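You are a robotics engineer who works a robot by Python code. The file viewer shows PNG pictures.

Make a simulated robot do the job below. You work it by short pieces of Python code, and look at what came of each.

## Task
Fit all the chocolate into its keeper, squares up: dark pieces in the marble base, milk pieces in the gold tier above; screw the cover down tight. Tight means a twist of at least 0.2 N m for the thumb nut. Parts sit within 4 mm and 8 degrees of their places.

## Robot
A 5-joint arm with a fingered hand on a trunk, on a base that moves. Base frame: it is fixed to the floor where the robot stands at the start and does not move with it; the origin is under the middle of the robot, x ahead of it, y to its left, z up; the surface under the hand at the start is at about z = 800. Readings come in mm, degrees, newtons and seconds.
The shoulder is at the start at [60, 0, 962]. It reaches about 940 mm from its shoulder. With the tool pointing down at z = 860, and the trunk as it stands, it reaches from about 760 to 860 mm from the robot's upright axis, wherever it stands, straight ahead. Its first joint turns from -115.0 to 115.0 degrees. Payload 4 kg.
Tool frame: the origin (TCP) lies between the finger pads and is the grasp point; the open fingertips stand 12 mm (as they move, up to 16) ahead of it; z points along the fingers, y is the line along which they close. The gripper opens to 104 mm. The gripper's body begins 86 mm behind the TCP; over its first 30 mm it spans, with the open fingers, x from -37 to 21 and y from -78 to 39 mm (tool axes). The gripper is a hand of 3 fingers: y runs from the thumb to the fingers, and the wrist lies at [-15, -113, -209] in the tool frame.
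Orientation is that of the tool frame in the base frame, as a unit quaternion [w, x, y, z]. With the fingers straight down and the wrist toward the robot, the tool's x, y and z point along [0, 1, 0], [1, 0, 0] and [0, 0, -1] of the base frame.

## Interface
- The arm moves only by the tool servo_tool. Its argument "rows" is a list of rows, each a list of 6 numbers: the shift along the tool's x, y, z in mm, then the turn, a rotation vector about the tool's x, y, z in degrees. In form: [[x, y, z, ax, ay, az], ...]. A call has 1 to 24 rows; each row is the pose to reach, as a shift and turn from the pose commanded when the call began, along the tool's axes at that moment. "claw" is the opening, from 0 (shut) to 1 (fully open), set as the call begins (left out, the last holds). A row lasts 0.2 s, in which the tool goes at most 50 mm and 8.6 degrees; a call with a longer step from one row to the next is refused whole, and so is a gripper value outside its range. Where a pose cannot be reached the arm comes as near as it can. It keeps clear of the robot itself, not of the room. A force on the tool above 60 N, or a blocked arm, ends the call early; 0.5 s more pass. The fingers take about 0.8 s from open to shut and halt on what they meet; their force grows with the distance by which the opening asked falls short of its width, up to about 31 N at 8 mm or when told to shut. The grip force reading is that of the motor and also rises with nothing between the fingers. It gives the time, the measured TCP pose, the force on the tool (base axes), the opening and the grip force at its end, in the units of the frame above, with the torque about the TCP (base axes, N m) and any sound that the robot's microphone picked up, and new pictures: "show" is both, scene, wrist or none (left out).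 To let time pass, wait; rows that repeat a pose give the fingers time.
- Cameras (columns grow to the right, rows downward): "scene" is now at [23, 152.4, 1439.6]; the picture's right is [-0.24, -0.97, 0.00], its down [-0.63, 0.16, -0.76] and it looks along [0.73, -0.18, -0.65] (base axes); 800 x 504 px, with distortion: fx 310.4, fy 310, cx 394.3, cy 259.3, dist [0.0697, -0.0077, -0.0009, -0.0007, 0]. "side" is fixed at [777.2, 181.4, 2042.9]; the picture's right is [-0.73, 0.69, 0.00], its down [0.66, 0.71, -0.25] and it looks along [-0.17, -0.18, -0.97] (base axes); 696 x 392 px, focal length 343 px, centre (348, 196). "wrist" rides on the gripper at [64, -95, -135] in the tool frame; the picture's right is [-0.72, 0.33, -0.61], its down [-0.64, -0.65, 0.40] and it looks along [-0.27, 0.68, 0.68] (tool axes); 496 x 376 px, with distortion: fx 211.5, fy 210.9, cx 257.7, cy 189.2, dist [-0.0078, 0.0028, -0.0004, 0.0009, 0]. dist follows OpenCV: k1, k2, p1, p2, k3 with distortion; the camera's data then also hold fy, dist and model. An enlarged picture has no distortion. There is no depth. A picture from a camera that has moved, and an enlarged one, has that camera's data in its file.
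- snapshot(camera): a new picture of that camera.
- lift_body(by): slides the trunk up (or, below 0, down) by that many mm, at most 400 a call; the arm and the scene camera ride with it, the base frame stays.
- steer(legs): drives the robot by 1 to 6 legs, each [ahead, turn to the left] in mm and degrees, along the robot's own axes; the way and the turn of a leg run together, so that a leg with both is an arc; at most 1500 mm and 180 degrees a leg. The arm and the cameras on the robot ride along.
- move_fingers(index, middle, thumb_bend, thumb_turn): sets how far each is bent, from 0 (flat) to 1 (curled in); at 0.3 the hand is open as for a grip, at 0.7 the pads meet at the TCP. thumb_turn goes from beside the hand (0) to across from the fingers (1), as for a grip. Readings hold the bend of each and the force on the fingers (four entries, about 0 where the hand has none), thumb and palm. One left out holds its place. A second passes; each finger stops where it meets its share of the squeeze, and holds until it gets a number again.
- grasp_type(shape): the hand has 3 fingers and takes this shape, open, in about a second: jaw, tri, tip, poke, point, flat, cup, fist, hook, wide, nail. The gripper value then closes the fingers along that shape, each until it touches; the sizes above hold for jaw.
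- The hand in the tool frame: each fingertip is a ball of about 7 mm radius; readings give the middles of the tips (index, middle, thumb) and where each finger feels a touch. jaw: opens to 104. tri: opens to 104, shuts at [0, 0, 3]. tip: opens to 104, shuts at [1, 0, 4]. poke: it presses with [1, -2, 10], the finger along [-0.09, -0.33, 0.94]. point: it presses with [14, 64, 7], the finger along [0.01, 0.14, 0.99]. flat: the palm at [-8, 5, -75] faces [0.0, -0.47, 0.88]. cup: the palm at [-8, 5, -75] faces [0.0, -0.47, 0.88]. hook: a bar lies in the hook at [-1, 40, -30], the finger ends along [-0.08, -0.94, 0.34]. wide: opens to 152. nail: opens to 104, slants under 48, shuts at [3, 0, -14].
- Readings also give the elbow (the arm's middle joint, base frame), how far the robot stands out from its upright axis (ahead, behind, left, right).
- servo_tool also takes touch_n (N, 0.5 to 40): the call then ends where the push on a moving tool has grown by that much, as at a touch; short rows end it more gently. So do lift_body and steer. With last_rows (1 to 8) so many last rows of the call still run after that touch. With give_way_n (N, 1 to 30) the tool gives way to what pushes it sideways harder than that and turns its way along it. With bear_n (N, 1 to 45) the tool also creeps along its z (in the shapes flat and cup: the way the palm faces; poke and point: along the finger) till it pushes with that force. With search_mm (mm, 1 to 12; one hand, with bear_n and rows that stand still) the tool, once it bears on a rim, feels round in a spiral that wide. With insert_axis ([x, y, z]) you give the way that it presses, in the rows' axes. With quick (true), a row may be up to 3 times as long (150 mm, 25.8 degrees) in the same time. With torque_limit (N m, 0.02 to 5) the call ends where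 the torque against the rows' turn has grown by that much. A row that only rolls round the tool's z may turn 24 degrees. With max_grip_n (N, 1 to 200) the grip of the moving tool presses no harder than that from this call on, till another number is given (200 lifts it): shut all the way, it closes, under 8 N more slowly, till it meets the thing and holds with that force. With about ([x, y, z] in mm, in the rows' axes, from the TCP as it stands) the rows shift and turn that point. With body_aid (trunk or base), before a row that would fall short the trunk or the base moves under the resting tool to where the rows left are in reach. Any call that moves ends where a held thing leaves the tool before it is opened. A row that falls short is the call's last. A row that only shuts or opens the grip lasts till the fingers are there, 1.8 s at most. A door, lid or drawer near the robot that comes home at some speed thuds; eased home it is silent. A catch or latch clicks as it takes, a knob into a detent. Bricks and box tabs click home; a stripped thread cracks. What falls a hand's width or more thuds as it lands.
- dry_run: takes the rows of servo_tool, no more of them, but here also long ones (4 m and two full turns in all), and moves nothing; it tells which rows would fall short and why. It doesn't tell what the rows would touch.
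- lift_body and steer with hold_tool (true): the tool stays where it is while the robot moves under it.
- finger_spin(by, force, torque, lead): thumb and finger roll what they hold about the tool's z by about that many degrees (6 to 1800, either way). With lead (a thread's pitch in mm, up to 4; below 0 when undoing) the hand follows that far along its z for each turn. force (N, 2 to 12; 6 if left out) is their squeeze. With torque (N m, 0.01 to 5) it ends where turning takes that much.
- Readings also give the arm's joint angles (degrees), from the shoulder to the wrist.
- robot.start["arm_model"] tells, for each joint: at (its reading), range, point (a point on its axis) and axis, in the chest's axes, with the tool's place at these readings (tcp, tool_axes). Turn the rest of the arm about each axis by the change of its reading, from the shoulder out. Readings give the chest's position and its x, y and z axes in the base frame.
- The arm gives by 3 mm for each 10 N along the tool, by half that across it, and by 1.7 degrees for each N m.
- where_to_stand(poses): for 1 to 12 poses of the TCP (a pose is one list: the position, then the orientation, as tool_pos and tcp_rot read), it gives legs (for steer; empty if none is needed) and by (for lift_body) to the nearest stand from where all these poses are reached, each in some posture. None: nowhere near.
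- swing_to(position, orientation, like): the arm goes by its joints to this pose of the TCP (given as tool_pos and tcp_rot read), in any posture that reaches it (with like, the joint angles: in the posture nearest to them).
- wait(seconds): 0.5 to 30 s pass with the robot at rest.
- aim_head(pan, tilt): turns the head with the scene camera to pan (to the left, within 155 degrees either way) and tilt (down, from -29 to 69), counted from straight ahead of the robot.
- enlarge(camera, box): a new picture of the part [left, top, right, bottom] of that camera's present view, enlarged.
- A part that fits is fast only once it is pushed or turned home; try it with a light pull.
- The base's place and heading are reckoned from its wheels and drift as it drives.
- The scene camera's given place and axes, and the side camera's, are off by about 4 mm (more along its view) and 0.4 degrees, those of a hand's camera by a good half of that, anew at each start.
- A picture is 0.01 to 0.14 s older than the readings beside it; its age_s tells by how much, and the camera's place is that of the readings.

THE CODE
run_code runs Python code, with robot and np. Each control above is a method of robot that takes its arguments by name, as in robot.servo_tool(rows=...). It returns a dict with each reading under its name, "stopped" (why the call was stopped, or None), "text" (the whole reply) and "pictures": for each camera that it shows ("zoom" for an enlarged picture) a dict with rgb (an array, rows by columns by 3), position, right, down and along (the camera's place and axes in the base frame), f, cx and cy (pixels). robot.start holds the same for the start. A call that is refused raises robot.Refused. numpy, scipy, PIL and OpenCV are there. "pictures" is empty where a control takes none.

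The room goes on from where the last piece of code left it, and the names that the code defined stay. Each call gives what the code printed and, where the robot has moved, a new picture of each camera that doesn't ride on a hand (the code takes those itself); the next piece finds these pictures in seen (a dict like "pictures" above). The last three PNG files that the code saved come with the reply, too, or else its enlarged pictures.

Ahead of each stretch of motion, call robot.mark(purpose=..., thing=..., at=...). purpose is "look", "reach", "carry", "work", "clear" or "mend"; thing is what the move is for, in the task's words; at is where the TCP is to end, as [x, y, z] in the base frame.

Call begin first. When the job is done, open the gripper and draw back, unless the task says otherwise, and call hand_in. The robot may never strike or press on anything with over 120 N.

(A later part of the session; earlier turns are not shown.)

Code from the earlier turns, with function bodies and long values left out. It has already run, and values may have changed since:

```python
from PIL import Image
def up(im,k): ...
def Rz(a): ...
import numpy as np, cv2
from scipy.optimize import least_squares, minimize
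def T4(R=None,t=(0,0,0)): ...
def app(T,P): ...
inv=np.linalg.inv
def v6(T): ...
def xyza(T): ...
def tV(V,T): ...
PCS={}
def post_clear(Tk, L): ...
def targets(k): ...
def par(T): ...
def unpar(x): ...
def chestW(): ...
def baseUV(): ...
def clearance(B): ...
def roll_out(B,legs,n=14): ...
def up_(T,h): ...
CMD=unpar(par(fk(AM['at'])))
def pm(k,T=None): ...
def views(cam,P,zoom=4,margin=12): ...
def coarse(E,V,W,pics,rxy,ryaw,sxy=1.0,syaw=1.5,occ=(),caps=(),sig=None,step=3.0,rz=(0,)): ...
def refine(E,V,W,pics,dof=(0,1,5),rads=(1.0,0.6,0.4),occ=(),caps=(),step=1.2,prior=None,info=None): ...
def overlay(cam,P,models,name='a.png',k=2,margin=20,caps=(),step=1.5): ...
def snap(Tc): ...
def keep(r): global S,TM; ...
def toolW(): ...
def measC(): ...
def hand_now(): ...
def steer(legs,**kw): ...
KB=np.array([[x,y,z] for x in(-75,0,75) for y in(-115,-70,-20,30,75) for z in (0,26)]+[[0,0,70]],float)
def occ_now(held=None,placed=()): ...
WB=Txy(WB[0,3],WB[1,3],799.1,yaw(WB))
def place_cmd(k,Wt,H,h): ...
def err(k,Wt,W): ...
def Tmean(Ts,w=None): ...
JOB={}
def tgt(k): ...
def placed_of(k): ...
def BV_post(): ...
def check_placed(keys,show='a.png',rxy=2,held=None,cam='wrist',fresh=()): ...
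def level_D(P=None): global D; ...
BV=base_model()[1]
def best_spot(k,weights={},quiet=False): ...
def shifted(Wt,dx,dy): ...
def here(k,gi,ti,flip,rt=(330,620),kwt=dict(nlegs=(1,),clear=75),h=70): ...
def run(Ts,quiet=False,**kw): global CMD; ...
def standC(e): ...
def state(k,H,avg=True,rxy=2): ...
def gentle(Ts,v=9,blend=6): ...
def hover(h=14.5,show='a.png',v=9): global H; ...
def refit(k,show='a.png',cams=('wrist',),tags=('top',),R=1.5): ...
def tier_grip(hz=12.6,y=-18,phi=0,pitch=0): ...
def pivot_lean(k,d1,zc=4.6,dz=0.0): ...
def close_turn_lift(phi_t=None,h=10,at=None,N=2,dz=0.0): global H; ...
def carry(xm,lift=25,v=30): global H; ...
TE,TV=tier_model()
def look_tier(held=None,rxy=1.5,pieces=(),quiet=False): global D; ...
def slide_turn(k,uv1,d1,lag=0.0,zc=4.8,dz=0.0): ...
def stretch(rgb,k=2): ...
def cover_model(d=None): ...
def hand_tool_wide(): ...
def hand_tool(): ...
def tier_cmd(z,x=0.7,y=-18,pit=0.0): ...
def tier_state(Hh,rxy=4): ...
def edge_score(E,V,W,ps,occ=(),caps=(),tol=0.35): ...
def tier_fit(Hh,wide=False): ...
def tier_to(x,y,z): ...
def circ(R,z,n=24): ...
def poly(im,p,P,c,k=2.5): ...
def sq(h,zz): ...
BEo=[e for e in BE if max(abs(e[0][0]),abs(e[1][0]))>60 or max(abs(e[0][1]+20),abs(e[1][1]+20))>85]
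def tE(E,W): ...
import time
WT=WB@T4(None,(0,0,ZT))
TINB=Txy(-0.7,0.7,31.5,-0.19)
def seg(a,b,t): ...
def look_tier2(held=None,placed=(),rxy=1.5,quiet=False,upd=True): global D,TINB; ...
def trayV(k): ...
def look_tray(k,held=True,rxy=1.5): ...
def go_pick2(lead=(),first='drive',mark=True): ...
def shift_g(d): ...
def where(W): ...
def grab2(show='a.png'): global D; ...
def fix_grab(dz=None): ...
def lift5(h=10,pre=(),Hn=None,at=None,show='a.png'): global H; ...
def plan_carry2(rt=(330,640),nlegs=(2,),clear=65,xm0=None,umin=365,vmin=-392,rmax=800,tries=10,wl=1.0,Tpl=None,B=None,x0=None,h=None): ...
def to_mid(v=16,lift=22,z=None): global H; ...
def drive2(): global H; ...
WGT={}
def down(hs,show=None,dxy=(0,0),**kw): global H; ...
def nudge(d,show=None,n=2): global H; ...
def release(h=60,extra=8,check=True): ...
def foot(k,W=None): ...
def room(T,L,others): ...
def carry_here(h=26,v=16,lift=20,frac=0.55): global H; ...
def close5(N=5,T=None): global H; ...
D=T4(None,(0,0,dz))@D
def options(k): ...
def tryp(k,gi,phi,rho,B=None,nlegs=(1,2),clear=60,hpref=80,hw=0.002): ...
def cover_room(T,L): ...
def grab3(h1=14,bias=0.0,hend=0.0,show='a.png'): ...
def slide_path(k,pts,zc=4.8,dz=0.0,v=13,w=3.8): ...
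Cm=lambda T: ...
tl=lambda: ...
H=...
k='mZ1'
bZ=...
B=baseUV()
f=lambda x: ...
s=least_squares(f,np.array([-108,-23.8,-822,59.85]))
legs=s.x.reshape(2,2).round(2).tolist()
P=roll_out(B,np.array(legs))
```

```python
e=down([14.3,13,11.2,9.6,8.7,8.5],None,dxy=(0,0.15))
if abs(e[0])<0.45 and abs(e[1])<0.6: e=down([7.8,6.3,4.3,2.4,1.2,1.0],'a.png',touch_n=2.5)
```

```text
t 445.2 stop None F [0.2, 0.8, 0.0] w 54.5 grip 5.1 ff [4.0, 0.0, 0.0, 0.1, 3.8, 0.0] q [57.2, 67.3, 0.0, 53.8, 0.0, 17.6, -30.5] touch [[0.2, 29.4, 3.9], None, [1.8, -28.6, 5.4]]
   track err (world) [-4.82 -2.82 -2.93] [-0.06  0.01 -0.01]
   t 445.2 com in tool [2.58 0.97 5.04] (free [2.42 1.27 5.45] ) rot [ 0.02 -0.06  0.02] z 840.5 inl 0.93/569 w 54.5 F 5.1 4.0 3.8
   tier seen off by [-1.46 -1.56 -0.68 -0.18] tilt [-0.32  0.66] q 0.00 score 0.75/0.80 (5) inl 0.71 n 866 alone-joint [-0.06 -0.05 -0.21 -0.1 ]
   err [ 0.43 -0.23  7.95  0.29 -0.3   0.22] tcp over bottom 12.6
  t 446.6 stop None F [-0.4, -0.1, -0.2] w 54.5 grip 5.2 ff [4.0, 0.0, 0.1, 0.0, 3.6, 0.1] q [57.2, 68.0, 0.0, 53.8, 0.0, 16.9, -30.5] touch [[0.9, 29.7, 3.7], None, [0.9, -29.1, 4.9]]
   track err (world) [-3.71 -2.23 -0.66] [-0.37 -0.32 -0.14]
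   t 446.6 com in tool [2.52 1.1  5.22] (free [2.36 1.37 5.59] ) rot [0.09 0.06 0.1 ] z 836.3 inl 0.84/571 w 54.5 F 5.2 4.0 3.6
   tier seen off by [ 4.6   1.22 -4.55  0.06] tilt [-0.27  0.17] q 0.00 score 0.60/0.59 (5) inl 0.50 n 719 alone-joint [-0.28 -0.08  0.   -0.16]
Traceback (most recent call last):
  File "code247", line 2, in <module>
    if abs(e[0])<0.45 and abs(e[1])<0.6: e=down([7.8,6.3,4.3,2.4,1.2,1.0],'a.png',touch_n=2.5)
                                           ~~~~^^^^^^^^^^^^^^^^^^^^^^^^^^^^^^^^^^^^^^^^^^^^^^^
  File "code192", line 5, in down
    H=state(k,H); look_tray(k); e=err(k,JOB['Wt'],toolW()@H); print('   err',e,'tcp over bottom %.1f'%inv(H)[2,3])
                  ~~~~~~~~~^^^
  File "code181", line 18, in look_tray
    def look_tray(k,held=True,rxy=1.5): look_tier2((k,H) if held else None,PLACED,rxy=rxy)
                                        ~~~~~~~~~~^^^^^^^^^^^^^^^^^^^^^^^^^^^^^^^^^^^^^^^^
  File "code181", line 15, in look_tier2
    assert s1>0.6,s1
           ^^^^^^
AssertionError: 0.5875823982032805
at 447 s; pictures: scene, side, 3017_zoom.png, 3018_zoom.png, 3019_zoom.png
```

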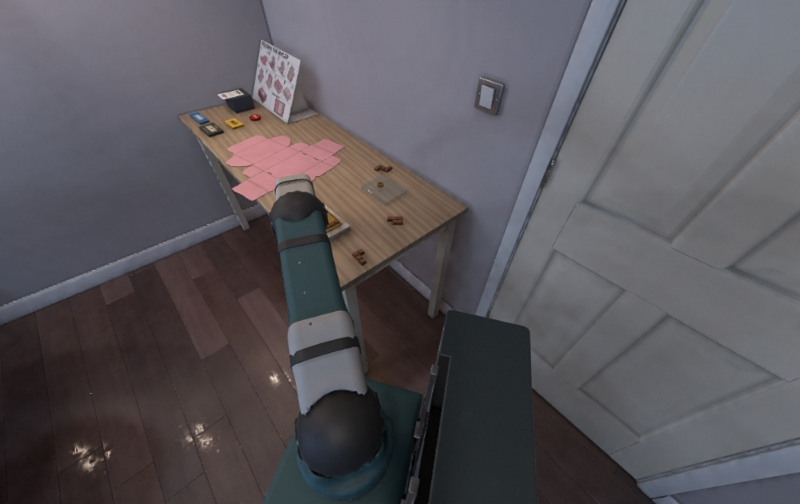

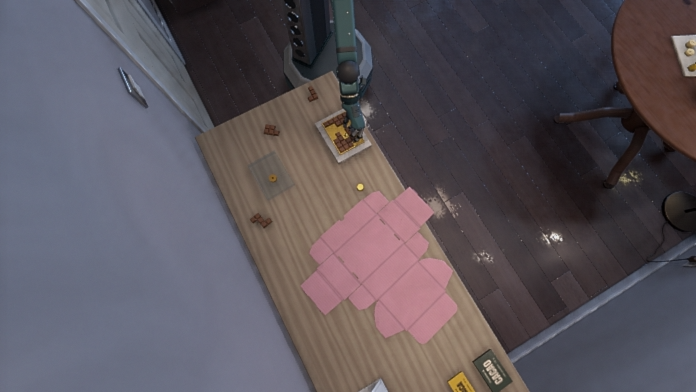

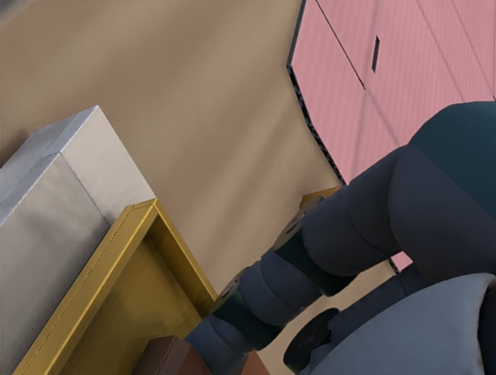

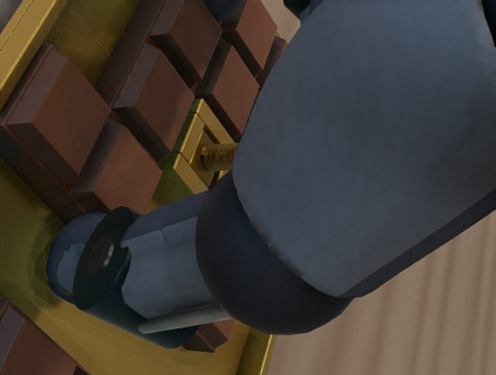

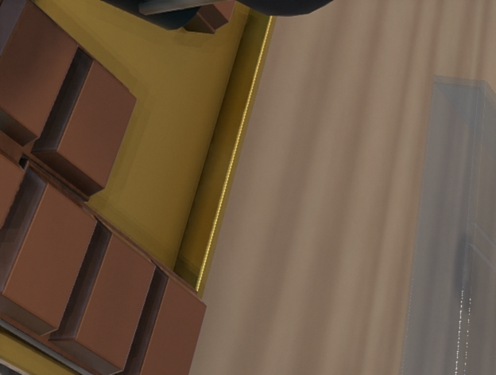

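```python
def look_tier2(held=None,placed=(),rxy=1.5,quiet=False,upd=True):
    global D,TINB
    level_D(); p0,ps=views('wrist',app(WB,KB),4.0); mk=[k for k in placed if k[0]=='m' and (not held or k!=held[0])]; occ=occ_now(held,mk)+BV_post(); occ0=occ_now(held,())+BV_post(); caps=hand_now(); q=0
    Bi=inv(TINB); E=TE+tE(BEo,Bi); V=TV+tV(BV[:-3],Bi); Vt=list(V); Ej=list(E)
    for k in mk:
        e_,v_=pm(k,inv(WT)@PCS[k]['T']); Ej+=[e for e in e_ if e[2]=='top']; V=V+v_
    res=[]
    for R_ in ([rxy] if rxy>3 else [2.5,5]):
        W0,q=coarse(Ej,V,WT,ps,R_,1,1.0 if R_>3 else 0.7,1.0,occ0,caps,rz=(-3,-1.5,0,1.5,3) if R_>3 else (-1.5,0,1.5))
        ray_=app(W0,[0,-20,5])-p0['position']; ray_/=np.linalg.norm(ray_)
        for s in (0,-1.5,1.5,-3,3):
            W=T4(None,ray_*s)@W0
            if s: W,_=coarse(Ej,V,W,ps,1.0,0.5,0.5,0.5,occ0,caps)
            W=refine(Ej,V,W,ps,(0,1,2,5),(1.0,.6,.4),occ0,caps,step=1.6); W=refine(Ej,V,W,ps,(0,1,2,3,4,5),(.5,.3),occ0,caps,step=1.6,prior=(9,9,9,.15,.15,3)); res.append((edge_score(TE,V,W,ps,occ0,caps),W))
            if res[-1][0]>0.88: break
        if max(r[0] for r in res)>0.82: break
    sc,W=max(res,key=lambda t:t[0]); inf={}
    W1=refine(TE,Vt,W,ps,(0,1,2,3,4,5),(.5,.3,.3),occ_now(held,())+BV_post()+tV([v for k in mk for v in pm(k,inv(WT)@PCS[k]['T'])[1]],W),caps,info=inf,prior=(9,9,9,.15,.15,3)); s1=edge_score(TE,V,W1,ps,occ0,caps)
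    Wm=Tmean([W,W1]) if s1>sc-0.03 else W
    if not quiet: print('   tier seen off by',xyza(Wm)-xyza(WT),'tilt',v6(inv(WT)@Wm)[3:5],'q %.2f score %.2f/%.2f (%d) inl %.2f n %d'%(q,sc,s1,len(res),inf['inl'],inf['n']),'alone-joint',v6(inv(W)@W1)[[0,1,2,5]])
    assert max(sc,s1)>0.68,(sc,s1)
    if upd: D=WT@inv(Wm)@D
t0=time.time(); look_tray(k); look_tray(k); print(time.time()-t0); print(err(k,JOB['Wt'],toolW()@H))
overlay('wrist',app(WB,KB*[.75,.8,1]),[(*pm(kk,PCS[kk]['T']),(0,255,0)) for kk in placed_of(k)]+[(*pm(k,toolW()@H),(255,255,0)),(tE(TE,WT),tV(TV,WT),(255,0,0))],'a.png',k=3,margin=0,step=2.5);
```

```text
tier seen off by [2.3  1.44 2.14 0.01] tilt [-0.26  0.28] q 1.74 score 0.95/0.95 (1) inl 0.61 n 852 alone-joint [-0.08 -0.01  0.01  0.01]
   tier seen off by [ 0.2   0.1  -0.01  0.  ] tilt [-0.24  0.28] q 1.67 score 0.94/0.95 (1) inl 0.61 n 857 alone-joint [-0.06 -0.01 -0.    0.01]
10.679419755935669
[-0.46 -0.75  1.19  0.26  0.1   0.27]
at 447 s; pictures: a.png
```

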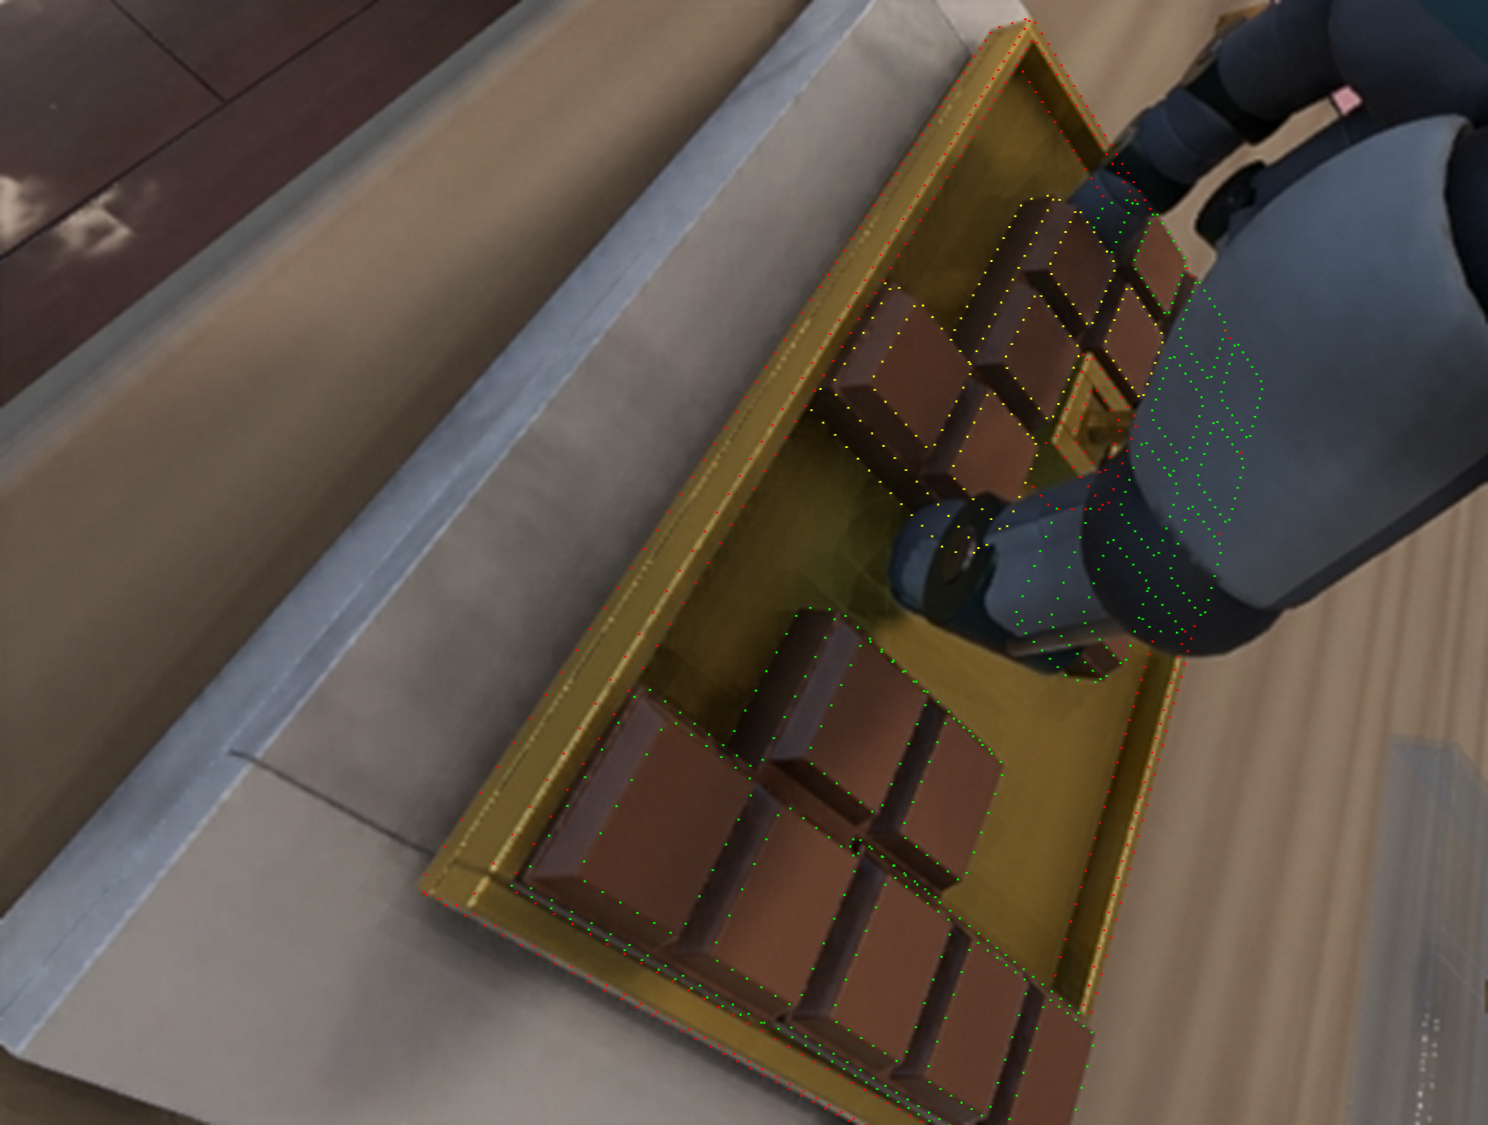

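```python
e=nudge([0.7,0.55,-1.0],'a.png',n=3)
```

```text
t 447.3 com in tool [2.51 1.06 5.01] (free [2.44 1.19 5.19] ) rot [-0.25 -0.19 -0.01] z 830.9 inl 0.88/562 w 54.5 F 5.1 4.5 4.1
   tier seen off by [-0.38 -0.3  -2.65  0.05] tilt [-0.25  0.16] q 1.68 score 0.93/0.93 (1) inl 0.61 n 842 alone-joint [-0.1  -0.01  0.01 -0.01]
   err [0.29 0.08 0.4  0.12 0.01 0.23] F [-0.03, 0.21, 0.46] [[0.7, 31.0, 4.7], None, [-0.5, -29.0, 4.5]]
at 447 s; pictures: scene, side, a.png
```

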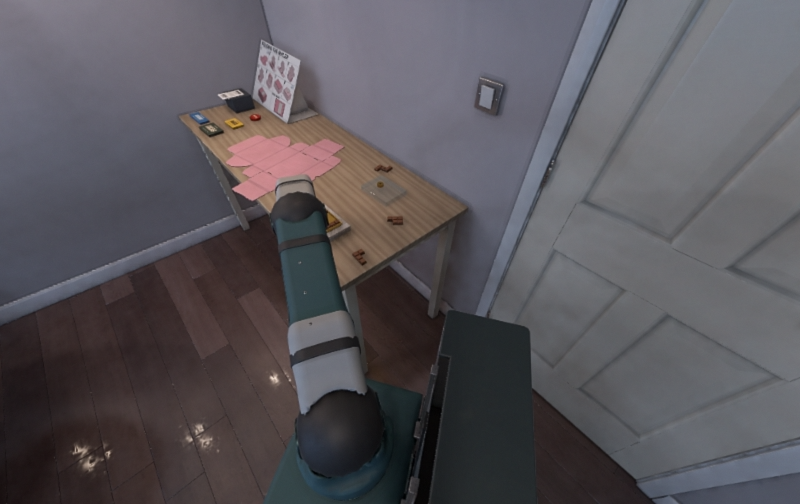

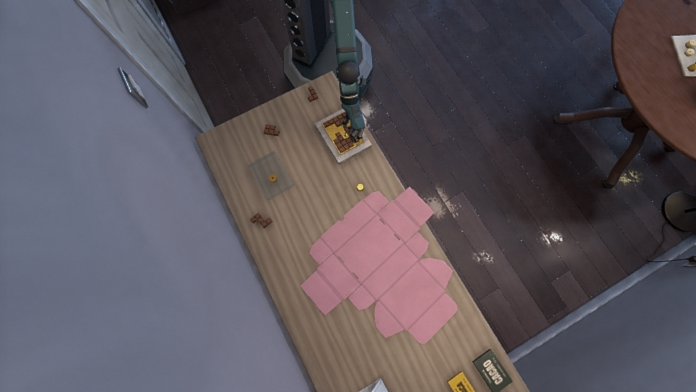

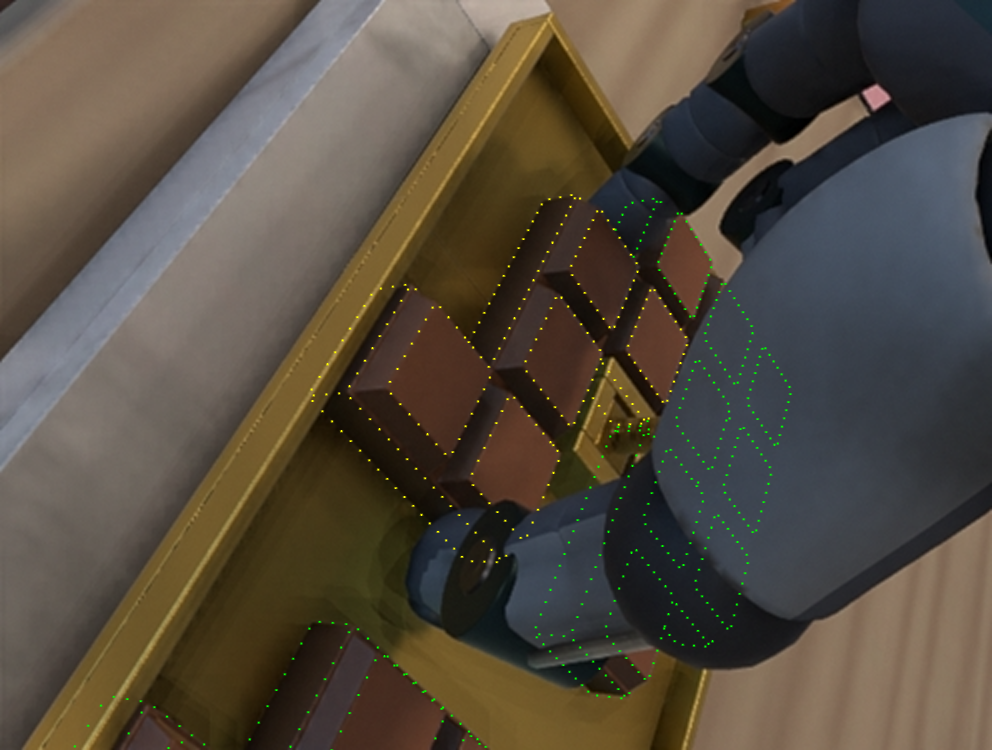

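```python
release(h=55,extra=7); print(baseUV()); HZ=12.7; here('mP',4,0,False,h=58)
```

```text
t 449.7 stop None F [-0.5, -0.7, -0.3] w 64.3 grip 0.1 ff [0.0, 0.0, 0.0, 0.0, 0.0, 0.0] q [57.2, 62.9, 0.0, 54.3, 0.0, 21.9, -30.4] touch None
   track err (world) [-4.68 -2.51 -1.95] [-0.03 -0.16 -0.22]
   tier seen off by [ 0.3  -0.25  0.64  0.11] tilt [-0.09  0.16] q 1.65 score 0.96/0.99 (1) inl 0.64 n 1280 alone-joint [-0.15 -0.16  0.21 -0.05]
   mS2 err [ 0.05  0.29 -0.04] inl 0.76 n 214 | free [ 1.01  0.69 -0.7  -0.12 -0.93 -0.1 ] inl 0.86
   mT err [-0.37  0.28  0.4 ] inl 0.67 n 262 | free [ 0.39  1.33 -0.69  0.73 -0.61  0.91] inl 0.62
   mI err [ 0.4   0.06 -0.68] inl 0.91 n 352 | free [-0.26 -0.16  0.75 -0.91  0.11 -0.62] inl 0.94
   mS1 err [-0.64 -0.22  0.01] inl 0.90 n 455 | free [-0.79 -0.31  0.3  -0.27 -0.13 -0.02] inl 0.90
   mZ1 err [0.47 0.06 0.33] inl 0.85 n 467 | free [ 0.93  0.42 -0.59  0.11 -0.51  0.39] inl 0.93
[ 159.26 -874.71  124.34]
phi -6.846560306380534 [ 776.69  -80.79 -239.94  142.51  -10.95] [ 81.39  67.96   0.    48.26   0.    26.29 -10.95]
at 450 s; pictures: scene, side, a.png
```

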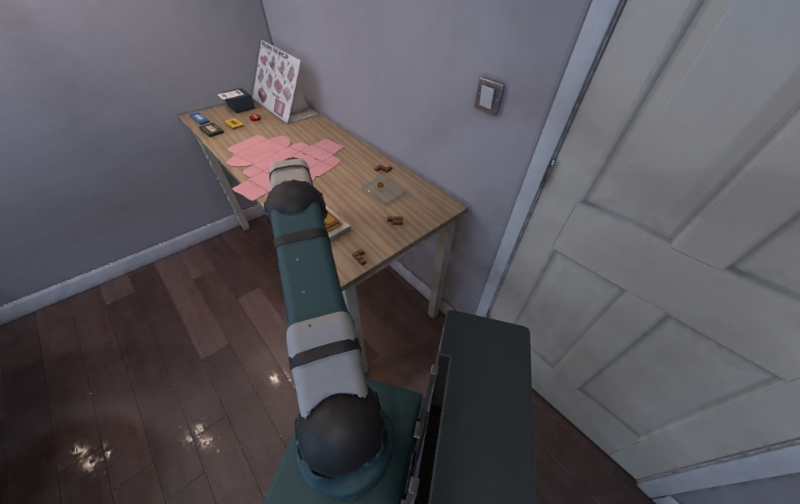

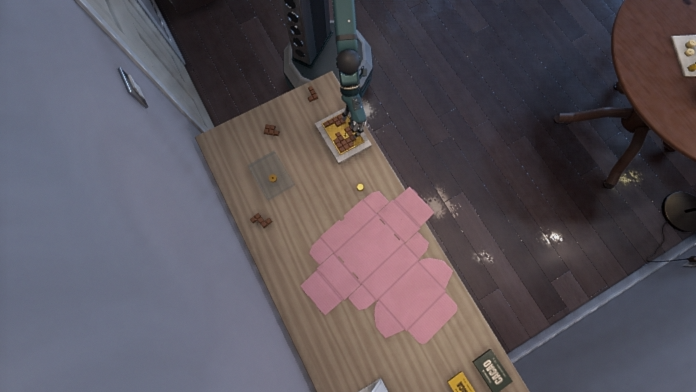

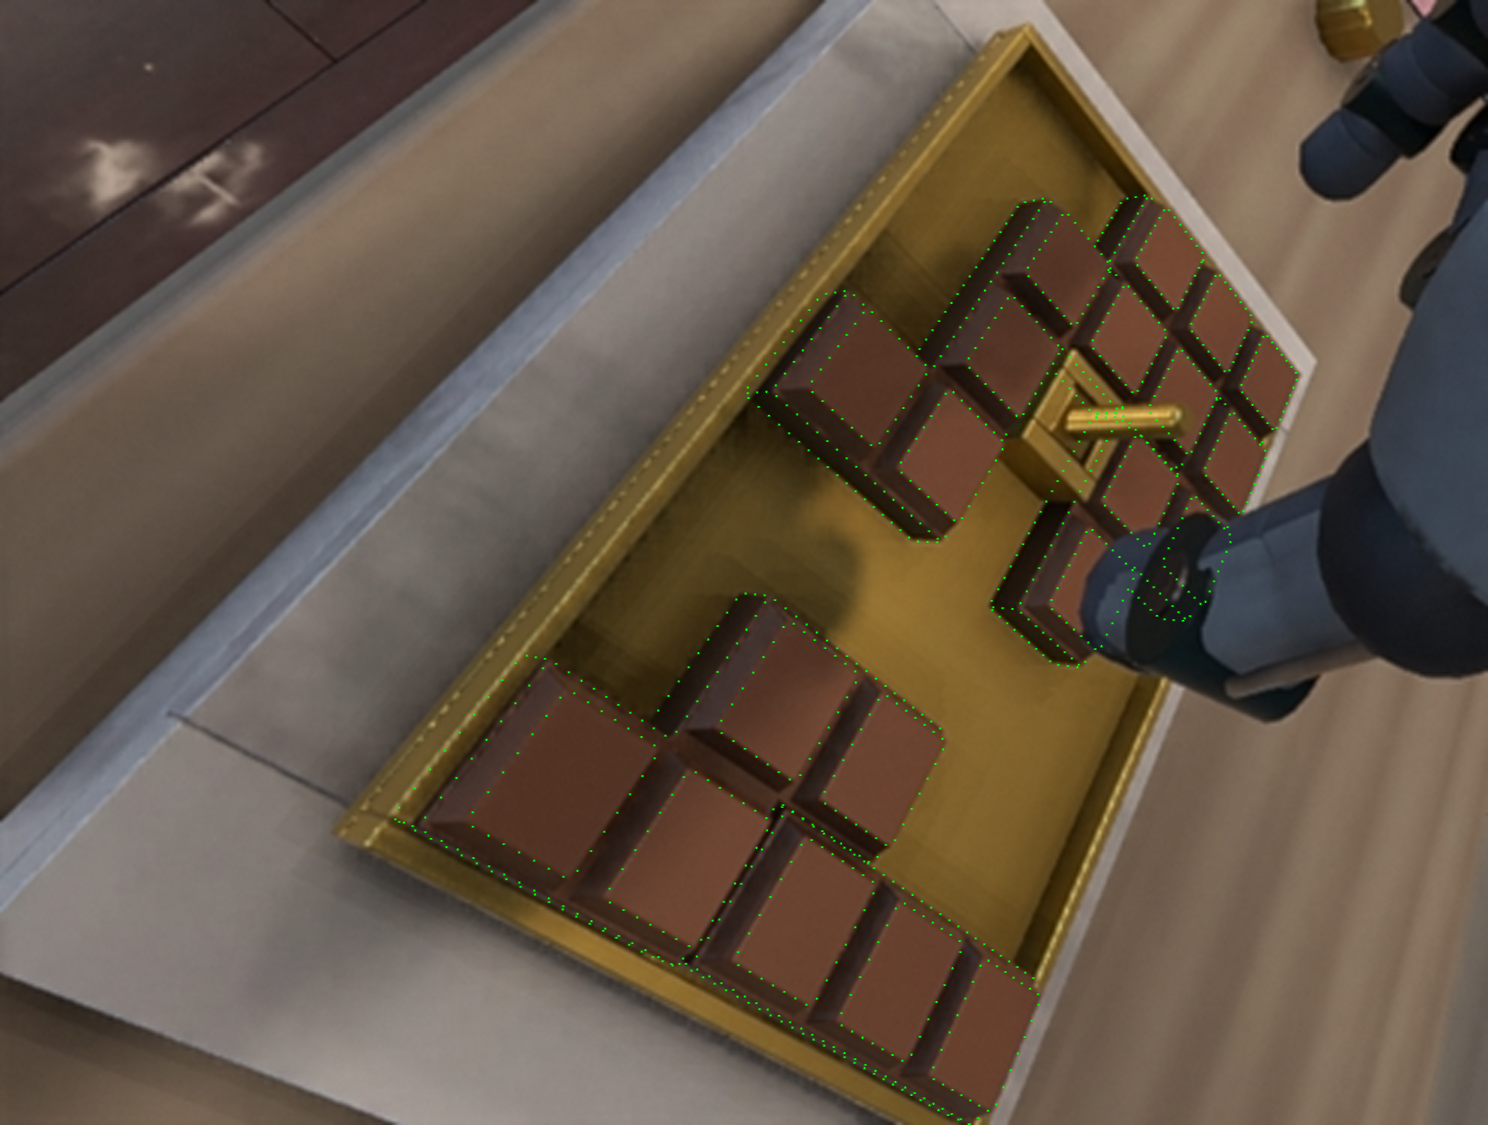

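```python
k='mP'; x=par(JOB['Tpre']); x0=par(CMD); xm=x*0.55+x0*0.45; xm[2]=x0[2]+2
go_pick2(lead=[unpar(xm)]); e=grab2('b.png'); print(S.get('touch'),S['finger forces'])
```

```text
t 452.2 stop None F [-1.0, 0.2, -0.1] w 50.6 grip 0.0 ff [0.0, 0.0, 0.0, 0.0, 0.0, 0.0] q [81.5, 66.9, 0.0, 50.5, 0.0, 24.7, -11.3] touch None
   track err (world) [-1.05 -1.37 -2.46] [-0.3  -0.1  -0.15]
   mP moved [ 4.2   5.6  -2.07] rot [ 0.   0.  -0.2] q 2.07 inl 0.92 n 421
   mP moved [-0.05 -0.04  0.15] rot [0.   0.   0.03] q 0.00 inl 0.90 n 430
   phi -6.4 [ 81.14  75.29   0.    43.74   0.    23.57 -10.47]
   mP moved [0.5  0.71 1.29] rot [ 0.    0.   -0.02] q 1.88 inl 0.88 n 344
   tcp off (along, across, up) [-0.3  -0.47  3.13] rot [0.13 0.03 0.16] F [0.0, -0.1, 0.9]
   mP moved [-0.92 -1.29 -0.22] rot [ 0.    0.   -0.04] q 2.10 inl 0.86 n 339
   tcp off (along, across, up) [0.27 0.34 0.25] rot [0.06 0.28 0.09] F [0.0, -0.1, 0.3]
None [0.1, 0.0, 0.0, 0.0, 0.0, 0.0]
at 454 s; pictures: scene, side, a.png, b.png
```

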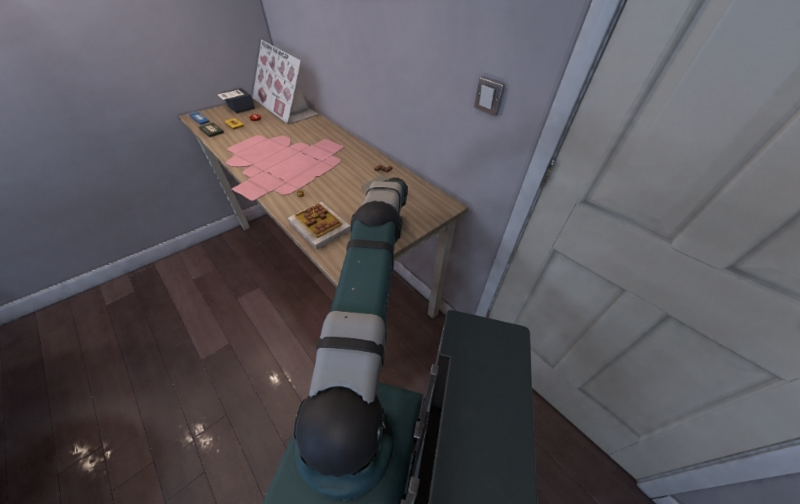

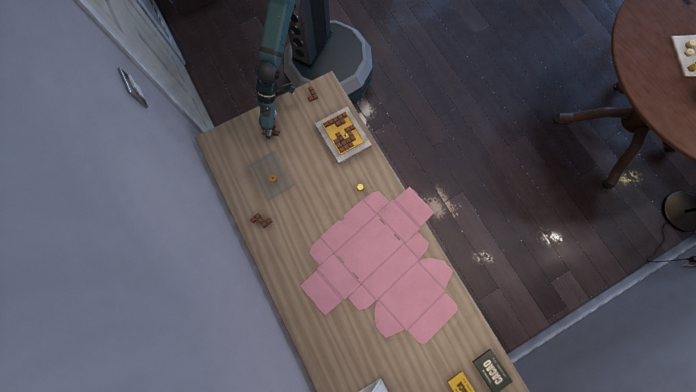

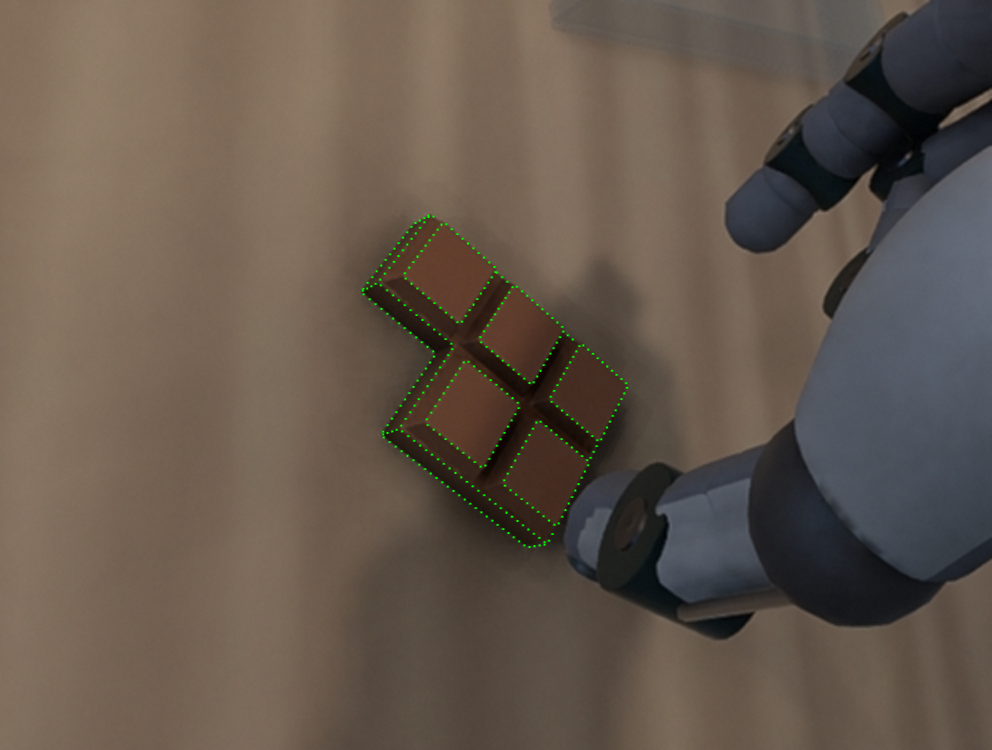

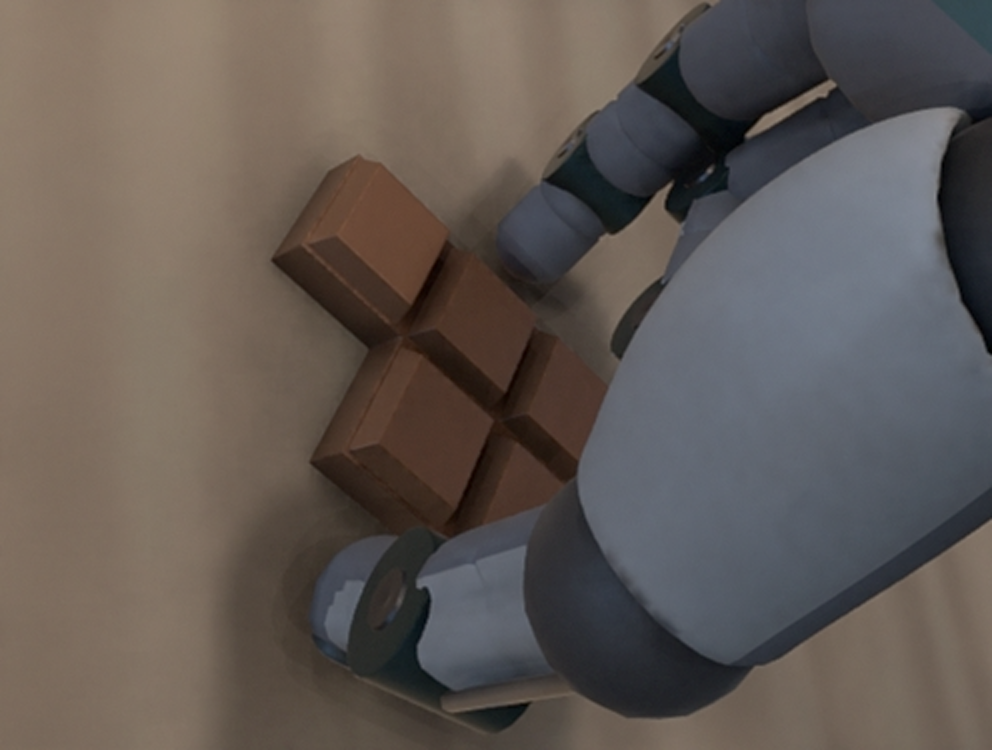

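```python
shift_g(np.array([-3.0,0])); print(app(targets(k)[0],np.r_[JOB['g']['a'],0]))
e=fix_grab(-0.3); print(S.get('touch'),S['finger forces'])
if abs(e[1])<1.2 and -0.9<e[2]<0.7 and close5(T=snap(up_(CMD,-0.3 if S['finger forces'][4]<0.8 else 0))):
    lift5(10); bP=plan_carry2(rt=(335,560),nlegs=(2,),clear=62,vmin=-380,umin=380)
```

```text
[  2.28 -41.    34.04]
   mP moved [1.04 0.38 0.71] rot [0.   0.   0.14] q 1.99 inl 0.84 n 322
   tcp off (along, across, up) [ 0.41 -0.65  0.25] rot [ 0.12 -0.05  0.14] F [-0.3, 0.4, -0.3]
None [0.2, 0.0, 0.1, 0.1, 0.2, 0.1]
  t 456.0 stop None F [0.23, 0.15, 2.68] w 36.1 grip 5.1 ff [4.0, 0.0, 0.0, 0.1, 3.0, 0.1] q [81.1, 74.4, 0.0, 45.8, 0.0, 22.1, -10.5] touch [[1.4, 22.8, 7.6], None, [0.9, -23.2, 6.2]]
   track err (world) [ 0.68 -1.67  0.05] [-0.02  0.16  0.17]
   t 456.0 com in tool [-1.74  1.53  6.2 ] (free [-1.74  1.53  6.2 ] ) rot [-0.27  0.12 -0.16] z 802.5 inl 0.86/444 w 36.1 F 5.1 4.0 3.0
   tcp over piece bottom 13.0
   t 457.0 com in tool [-1.79  0.74  6.  ] (free [-1.84  0.86  6.15] ) rot [ 1.36  0.21 -1.02] z 811.9 inl 0.86/421 w 34.5 F 5.0 5.2 4.8
   tcp over piece bottom 12.8 [[-1.3, 17.5, 4.3], None, [0.5, -21.2, 4.8]] tilt [1.22 0.12]
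legs [[580.9, -2.95], [264.0, -43.24]] end [-201. -139.   78.] rho 560 q1 85 az -6.6 clear 160 cost 6.7 xm [741. -82.] from [ 779.  -80. -290.  142.  -11.] to [ 670.  -84. -218.  143.  -11.]
   track [ 683. -290.] [[667.0, -328.0], [604.0, -230.0], [541.0, -132.0], [480.0, -33.0], [420.0, 66.0], [398.0, 120.0], [448.0, 74.0], [490.0, 21.0], [523.0, -38.0], [545.0, -102.0]] [ 482. -149.]
at 457 s; pictures: scene, side, a.png
```

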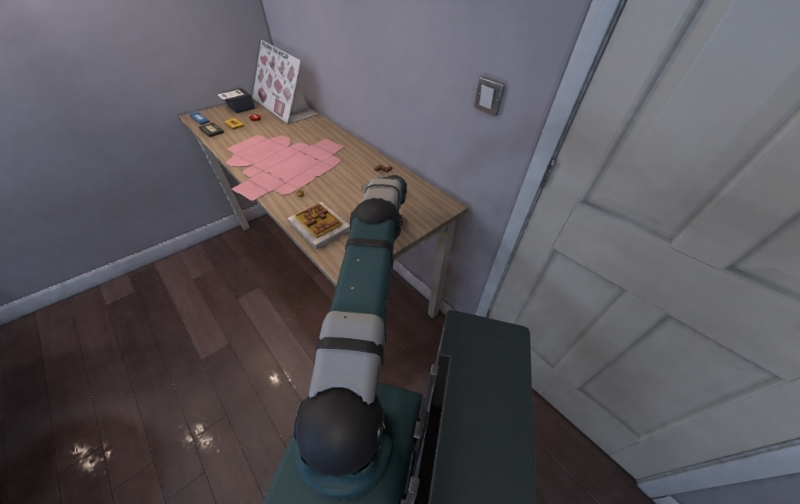

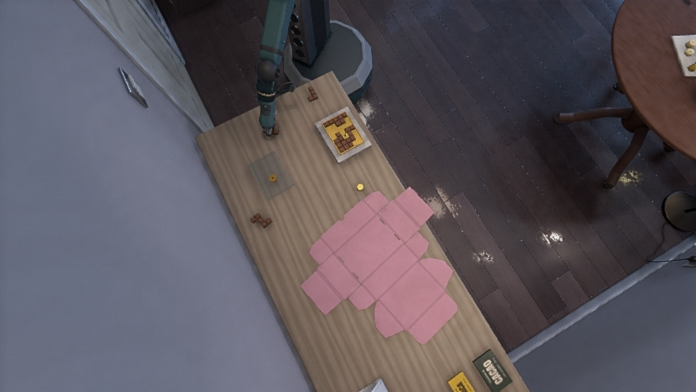

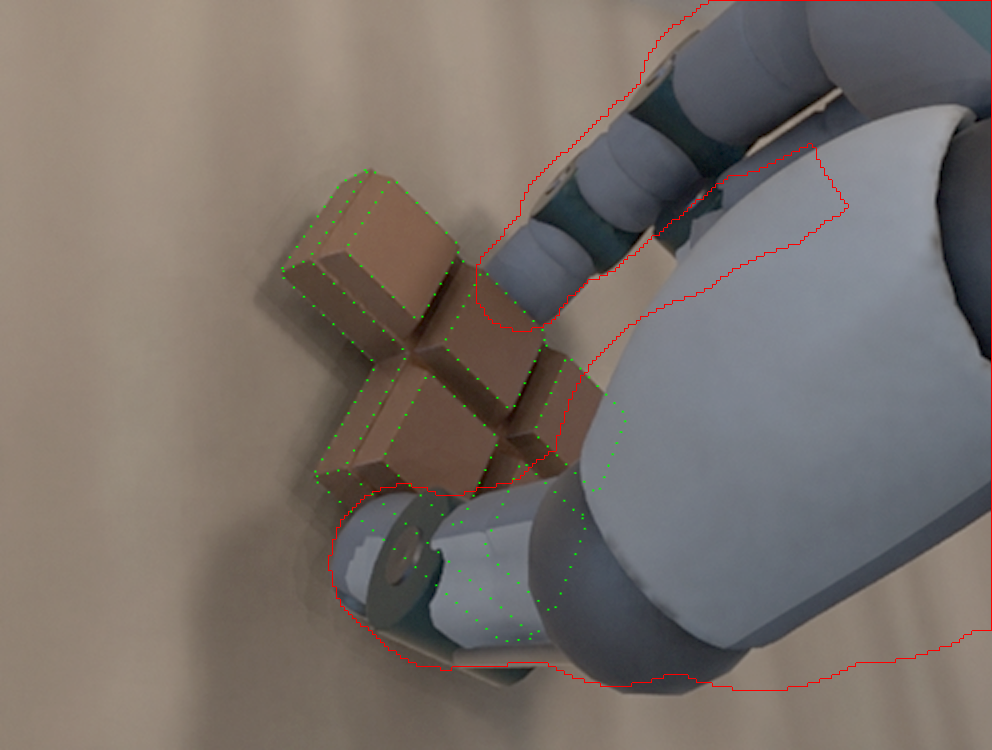

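```python
bP=plan_carry2(rt=(335,425),nlegs=(2,),clear=62,vmin=-380,umin=385)
```

```text
legs [[527.2, -20.98], [248.0, -22.19]] end [ -64. -155.   81.] rho 425 q1 88 az -6.6 clear 124 cost 7.1 xm [676. -83.] from [ 779.  -80. -290.  142.  -11.] to [ 535.  -87. -218.  143.  -11.]
   track [ 683. -290.] [[628.0, -380.0], [606.0, -323.0], [588.0, -264.0], [575.0, -204.0], [567.0, -143.0], [568.0, -102.0], [581.0, -102.0], [593.0, -104.0], [605.0, -107.0], [617.0, -110.0]] [ 482. -149.]
at 457 s; pictures: none, as the robot has not moved
```

```python
to_mid(v=14,lift=25,z=-25)
def come_in(h=20,v=14,dxy=(0,0)):
    global H
    k=JOB['k']; JOB['Wt']=best_spot(k,WGT); T2,a=place_cmd(k,shifted(JOB['Wt'],*dxy),H,h); print('   lean %.2f'%a,err(k,JOB['Wt'],toolW()@H))
    Ts=gentle([CMD,T2],v); off=T4(None,measC()[:3,3]-CMD[:3,3]); pc=min(post_clear(inv(WB)@chestW()@off@T,JOB['g']['L']) for T in Ts); print('   post',pc); assert pc>6
    r=run(Ts,quiet=True); H=state(k,H); look_tray(k,rxy=4); check_placed(placed_of(k),rxy=0,held=(k,H)); JOB['Wt']=best_spot(k,WGT); print(err(k,JOB['Wt'],toolW()@H),place_cmd(k,JOB['Wt'],H,14)[1])
if inv(H)[2,3]<14 and S['finger_force']>3:
    r=steer(JOB['place']['legs']); assert not r['stopped']; H=state(k,H)
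    try: look_tray(k,rxy=9)
    except AssertionError as e: print('no fit',e)
    Image.fromarray(up(robot.snapshot(camera='wrist')['pictures']['wrist']['rgb'],2)).save('a.png'); print(err(k,tgt(k),toolW()@H))
```

```text
t 459.7 com in tool [-1.76  1.27  6.49] (free [-1.89  1.55  6.86] ) rot [-0.    0.77  3.42] z 857.5 inl 0.79/431 w 34.2 F 5.5 4.7 4.3
   tcp over bottom 13.2 [[0.4, 17.5, 3.8], None, [-1.1, -20.4, 5.1]]
  t 464.3 stop None F [-0.2, 0.3, -0.2] w 34.3 grip 4.9 ff [4.9, 0.0, 0.0, 0.0, 4.6, 0.0] q [83.4, 50.0, 0.0, 84.5, 0.0, 8.6, -11.2] touch [[1.1, 18.3, 4.0], None, [0.6, -21.3, 5.6]]
   base [ -72.45 -149.5    82.3 ] track [-1.81 -2.33 -0.41]
   t 464.3 com in tool [-1.03  1.29  6.36] (free [-1.21  1.67  6.83] ) rot [ 0.09  0.42 -2.09] z 857.9 inl 0.88/433 w 34.3 F 4.9 4.9 4.6
   tier seen off by [-1.12 -1.94 -4.93  0.53] tilt [-0.08  0.36] q 2.74 score 0.89/0.88 (5) inl 0.93 n 183 alone-joint [ -0.54  -1.46 -11.11  -0.12]
[134.3   53.52  30.71   1.19  -0.56   6.56]
at 464 s; pictures: scene, side, a.png
```

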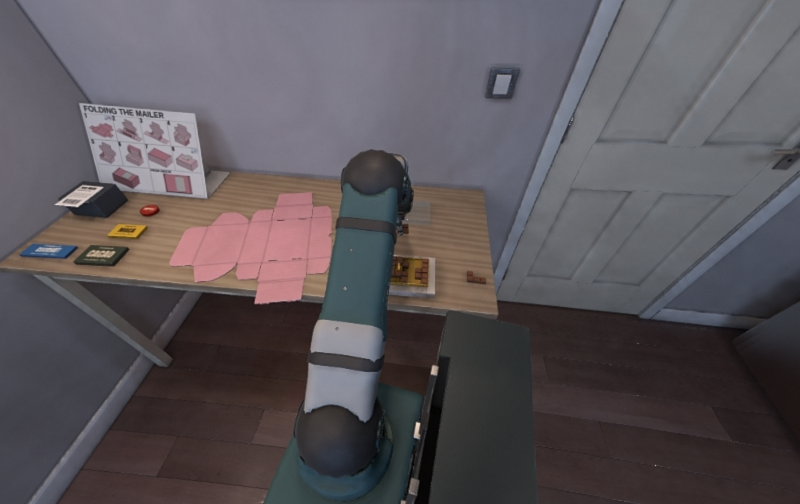

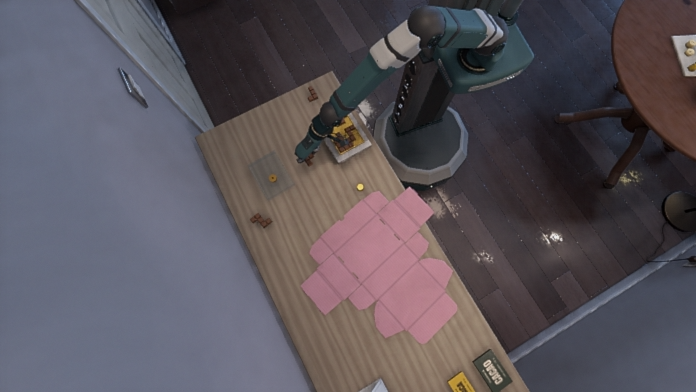

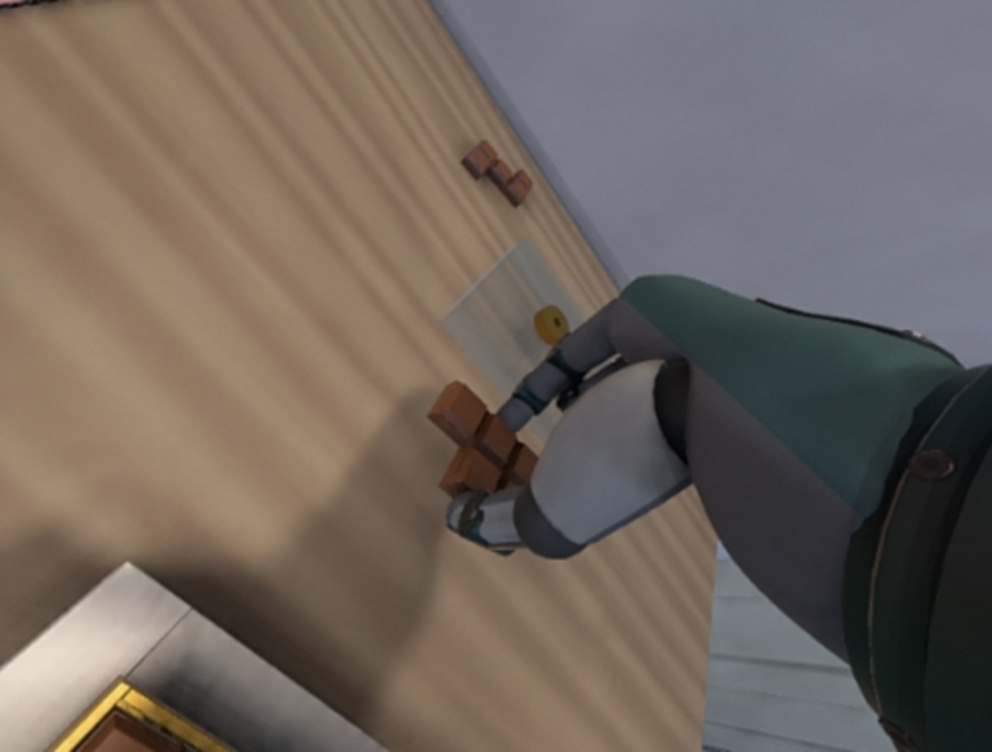

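```python
c=WT[:3,3]; D=T4(None,c+[-1.12,-1.94,-4.93])@T4(Rz(0.53))@T4(None,-c)@D; level_D()
JOB['Wt']=best_spot(k,WGT); T2,a=place_cmd(k,JOB['Wt'],H,22); print(a,err(k,JOB['Wt'],toolW()@H))
Ts=gentle([CMD,T2],14); off=T4(None,measC()[:3,3]-CMD[:3,3]); pc=min(post_clear(inv(WB)@chestW()@off@T,JOB['g']['L']) for T in Ts); print('   post',pc); assert pc>12
r=run(Ts,quiet=True); H=state(k,H); look_tray(k,rxy=9); check_placed(placed_of(k),rxy=0,held=(k,H)); JOB['Wt']=best_spot(k,WGT); print(err(k,JOB['Wt'],toolW()@H),place_cmd(k,JOB['Wt'],H,14)[1])
```

```text
spot [0.02 0.09] -0.32 gaps {None: 0.79, 'mS2': 0.79, 'mI': 0.75, 'mZ2': 0.78, 'mS1': 1.26} least later 0.25
2.0919650275100614 [133.91  52.91  24.73   1.13  -0.2    7.41]
   post 27.93602339353727
   t 467.6 com in tool [-1.07  1.4   6.65] (free [-1.19  1.66  6.97] ) rot [0.17 0.32 0.  ] z 854.3 inl 0.89/444 w 34.3 F 4.8 4.8 4.4
   tier seen off by [-0.5  -0.68  2.67  0.43] tilt [0.09 0.01] q 2.24 score 0.88/0.96 (1) inl 0.79 n 965 alone-joint [ 0.06  0.14 -0.04 -0.  ]
   mS2 err [ 0.05  0.14 -0.07] inl 0.74 n 402 | free [-0.27  0.27  0.47  0.19  0.08  0.02] inl 0.77
   mT err [-0.37  0.19  0.39] inl 0.79 n 424 | free [-0.39  0.16 -0.08 -0.17  0.22  0.38] inl 0.81
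   mI err [ 0.25 -0.08 -0.75] inl 0.96 n 150 | free [ 0.14 -0.05 -0.07  0.18  0.39 -0.94] inl 0.98
   mS1 err [-0.64 -0.43 -0.05] inl 0.90 n 448 | free [-0.83  0.18  0.69  0.61  0.05  0.08] inl 0.93
   mZ1 err [ 0.52 -0.25  0.35] inl 0.62 n 655 | free [ 0.38 -0.09 -0.34  1.31  1.07  0.39] inl 0.71
   spot [0.02 0.03] -0.31 gaps {None: 0.79, 'mS2': 0.83, 'mI': 0.78, 'mZ2': 0.77, 'mS1': 1.28} least later 0.22
[ 0.01  1.13 18.7   1.93 -0.35 -0.29] 1.6915885204452448
at 468 s; pictures: scene, side, a.png
```

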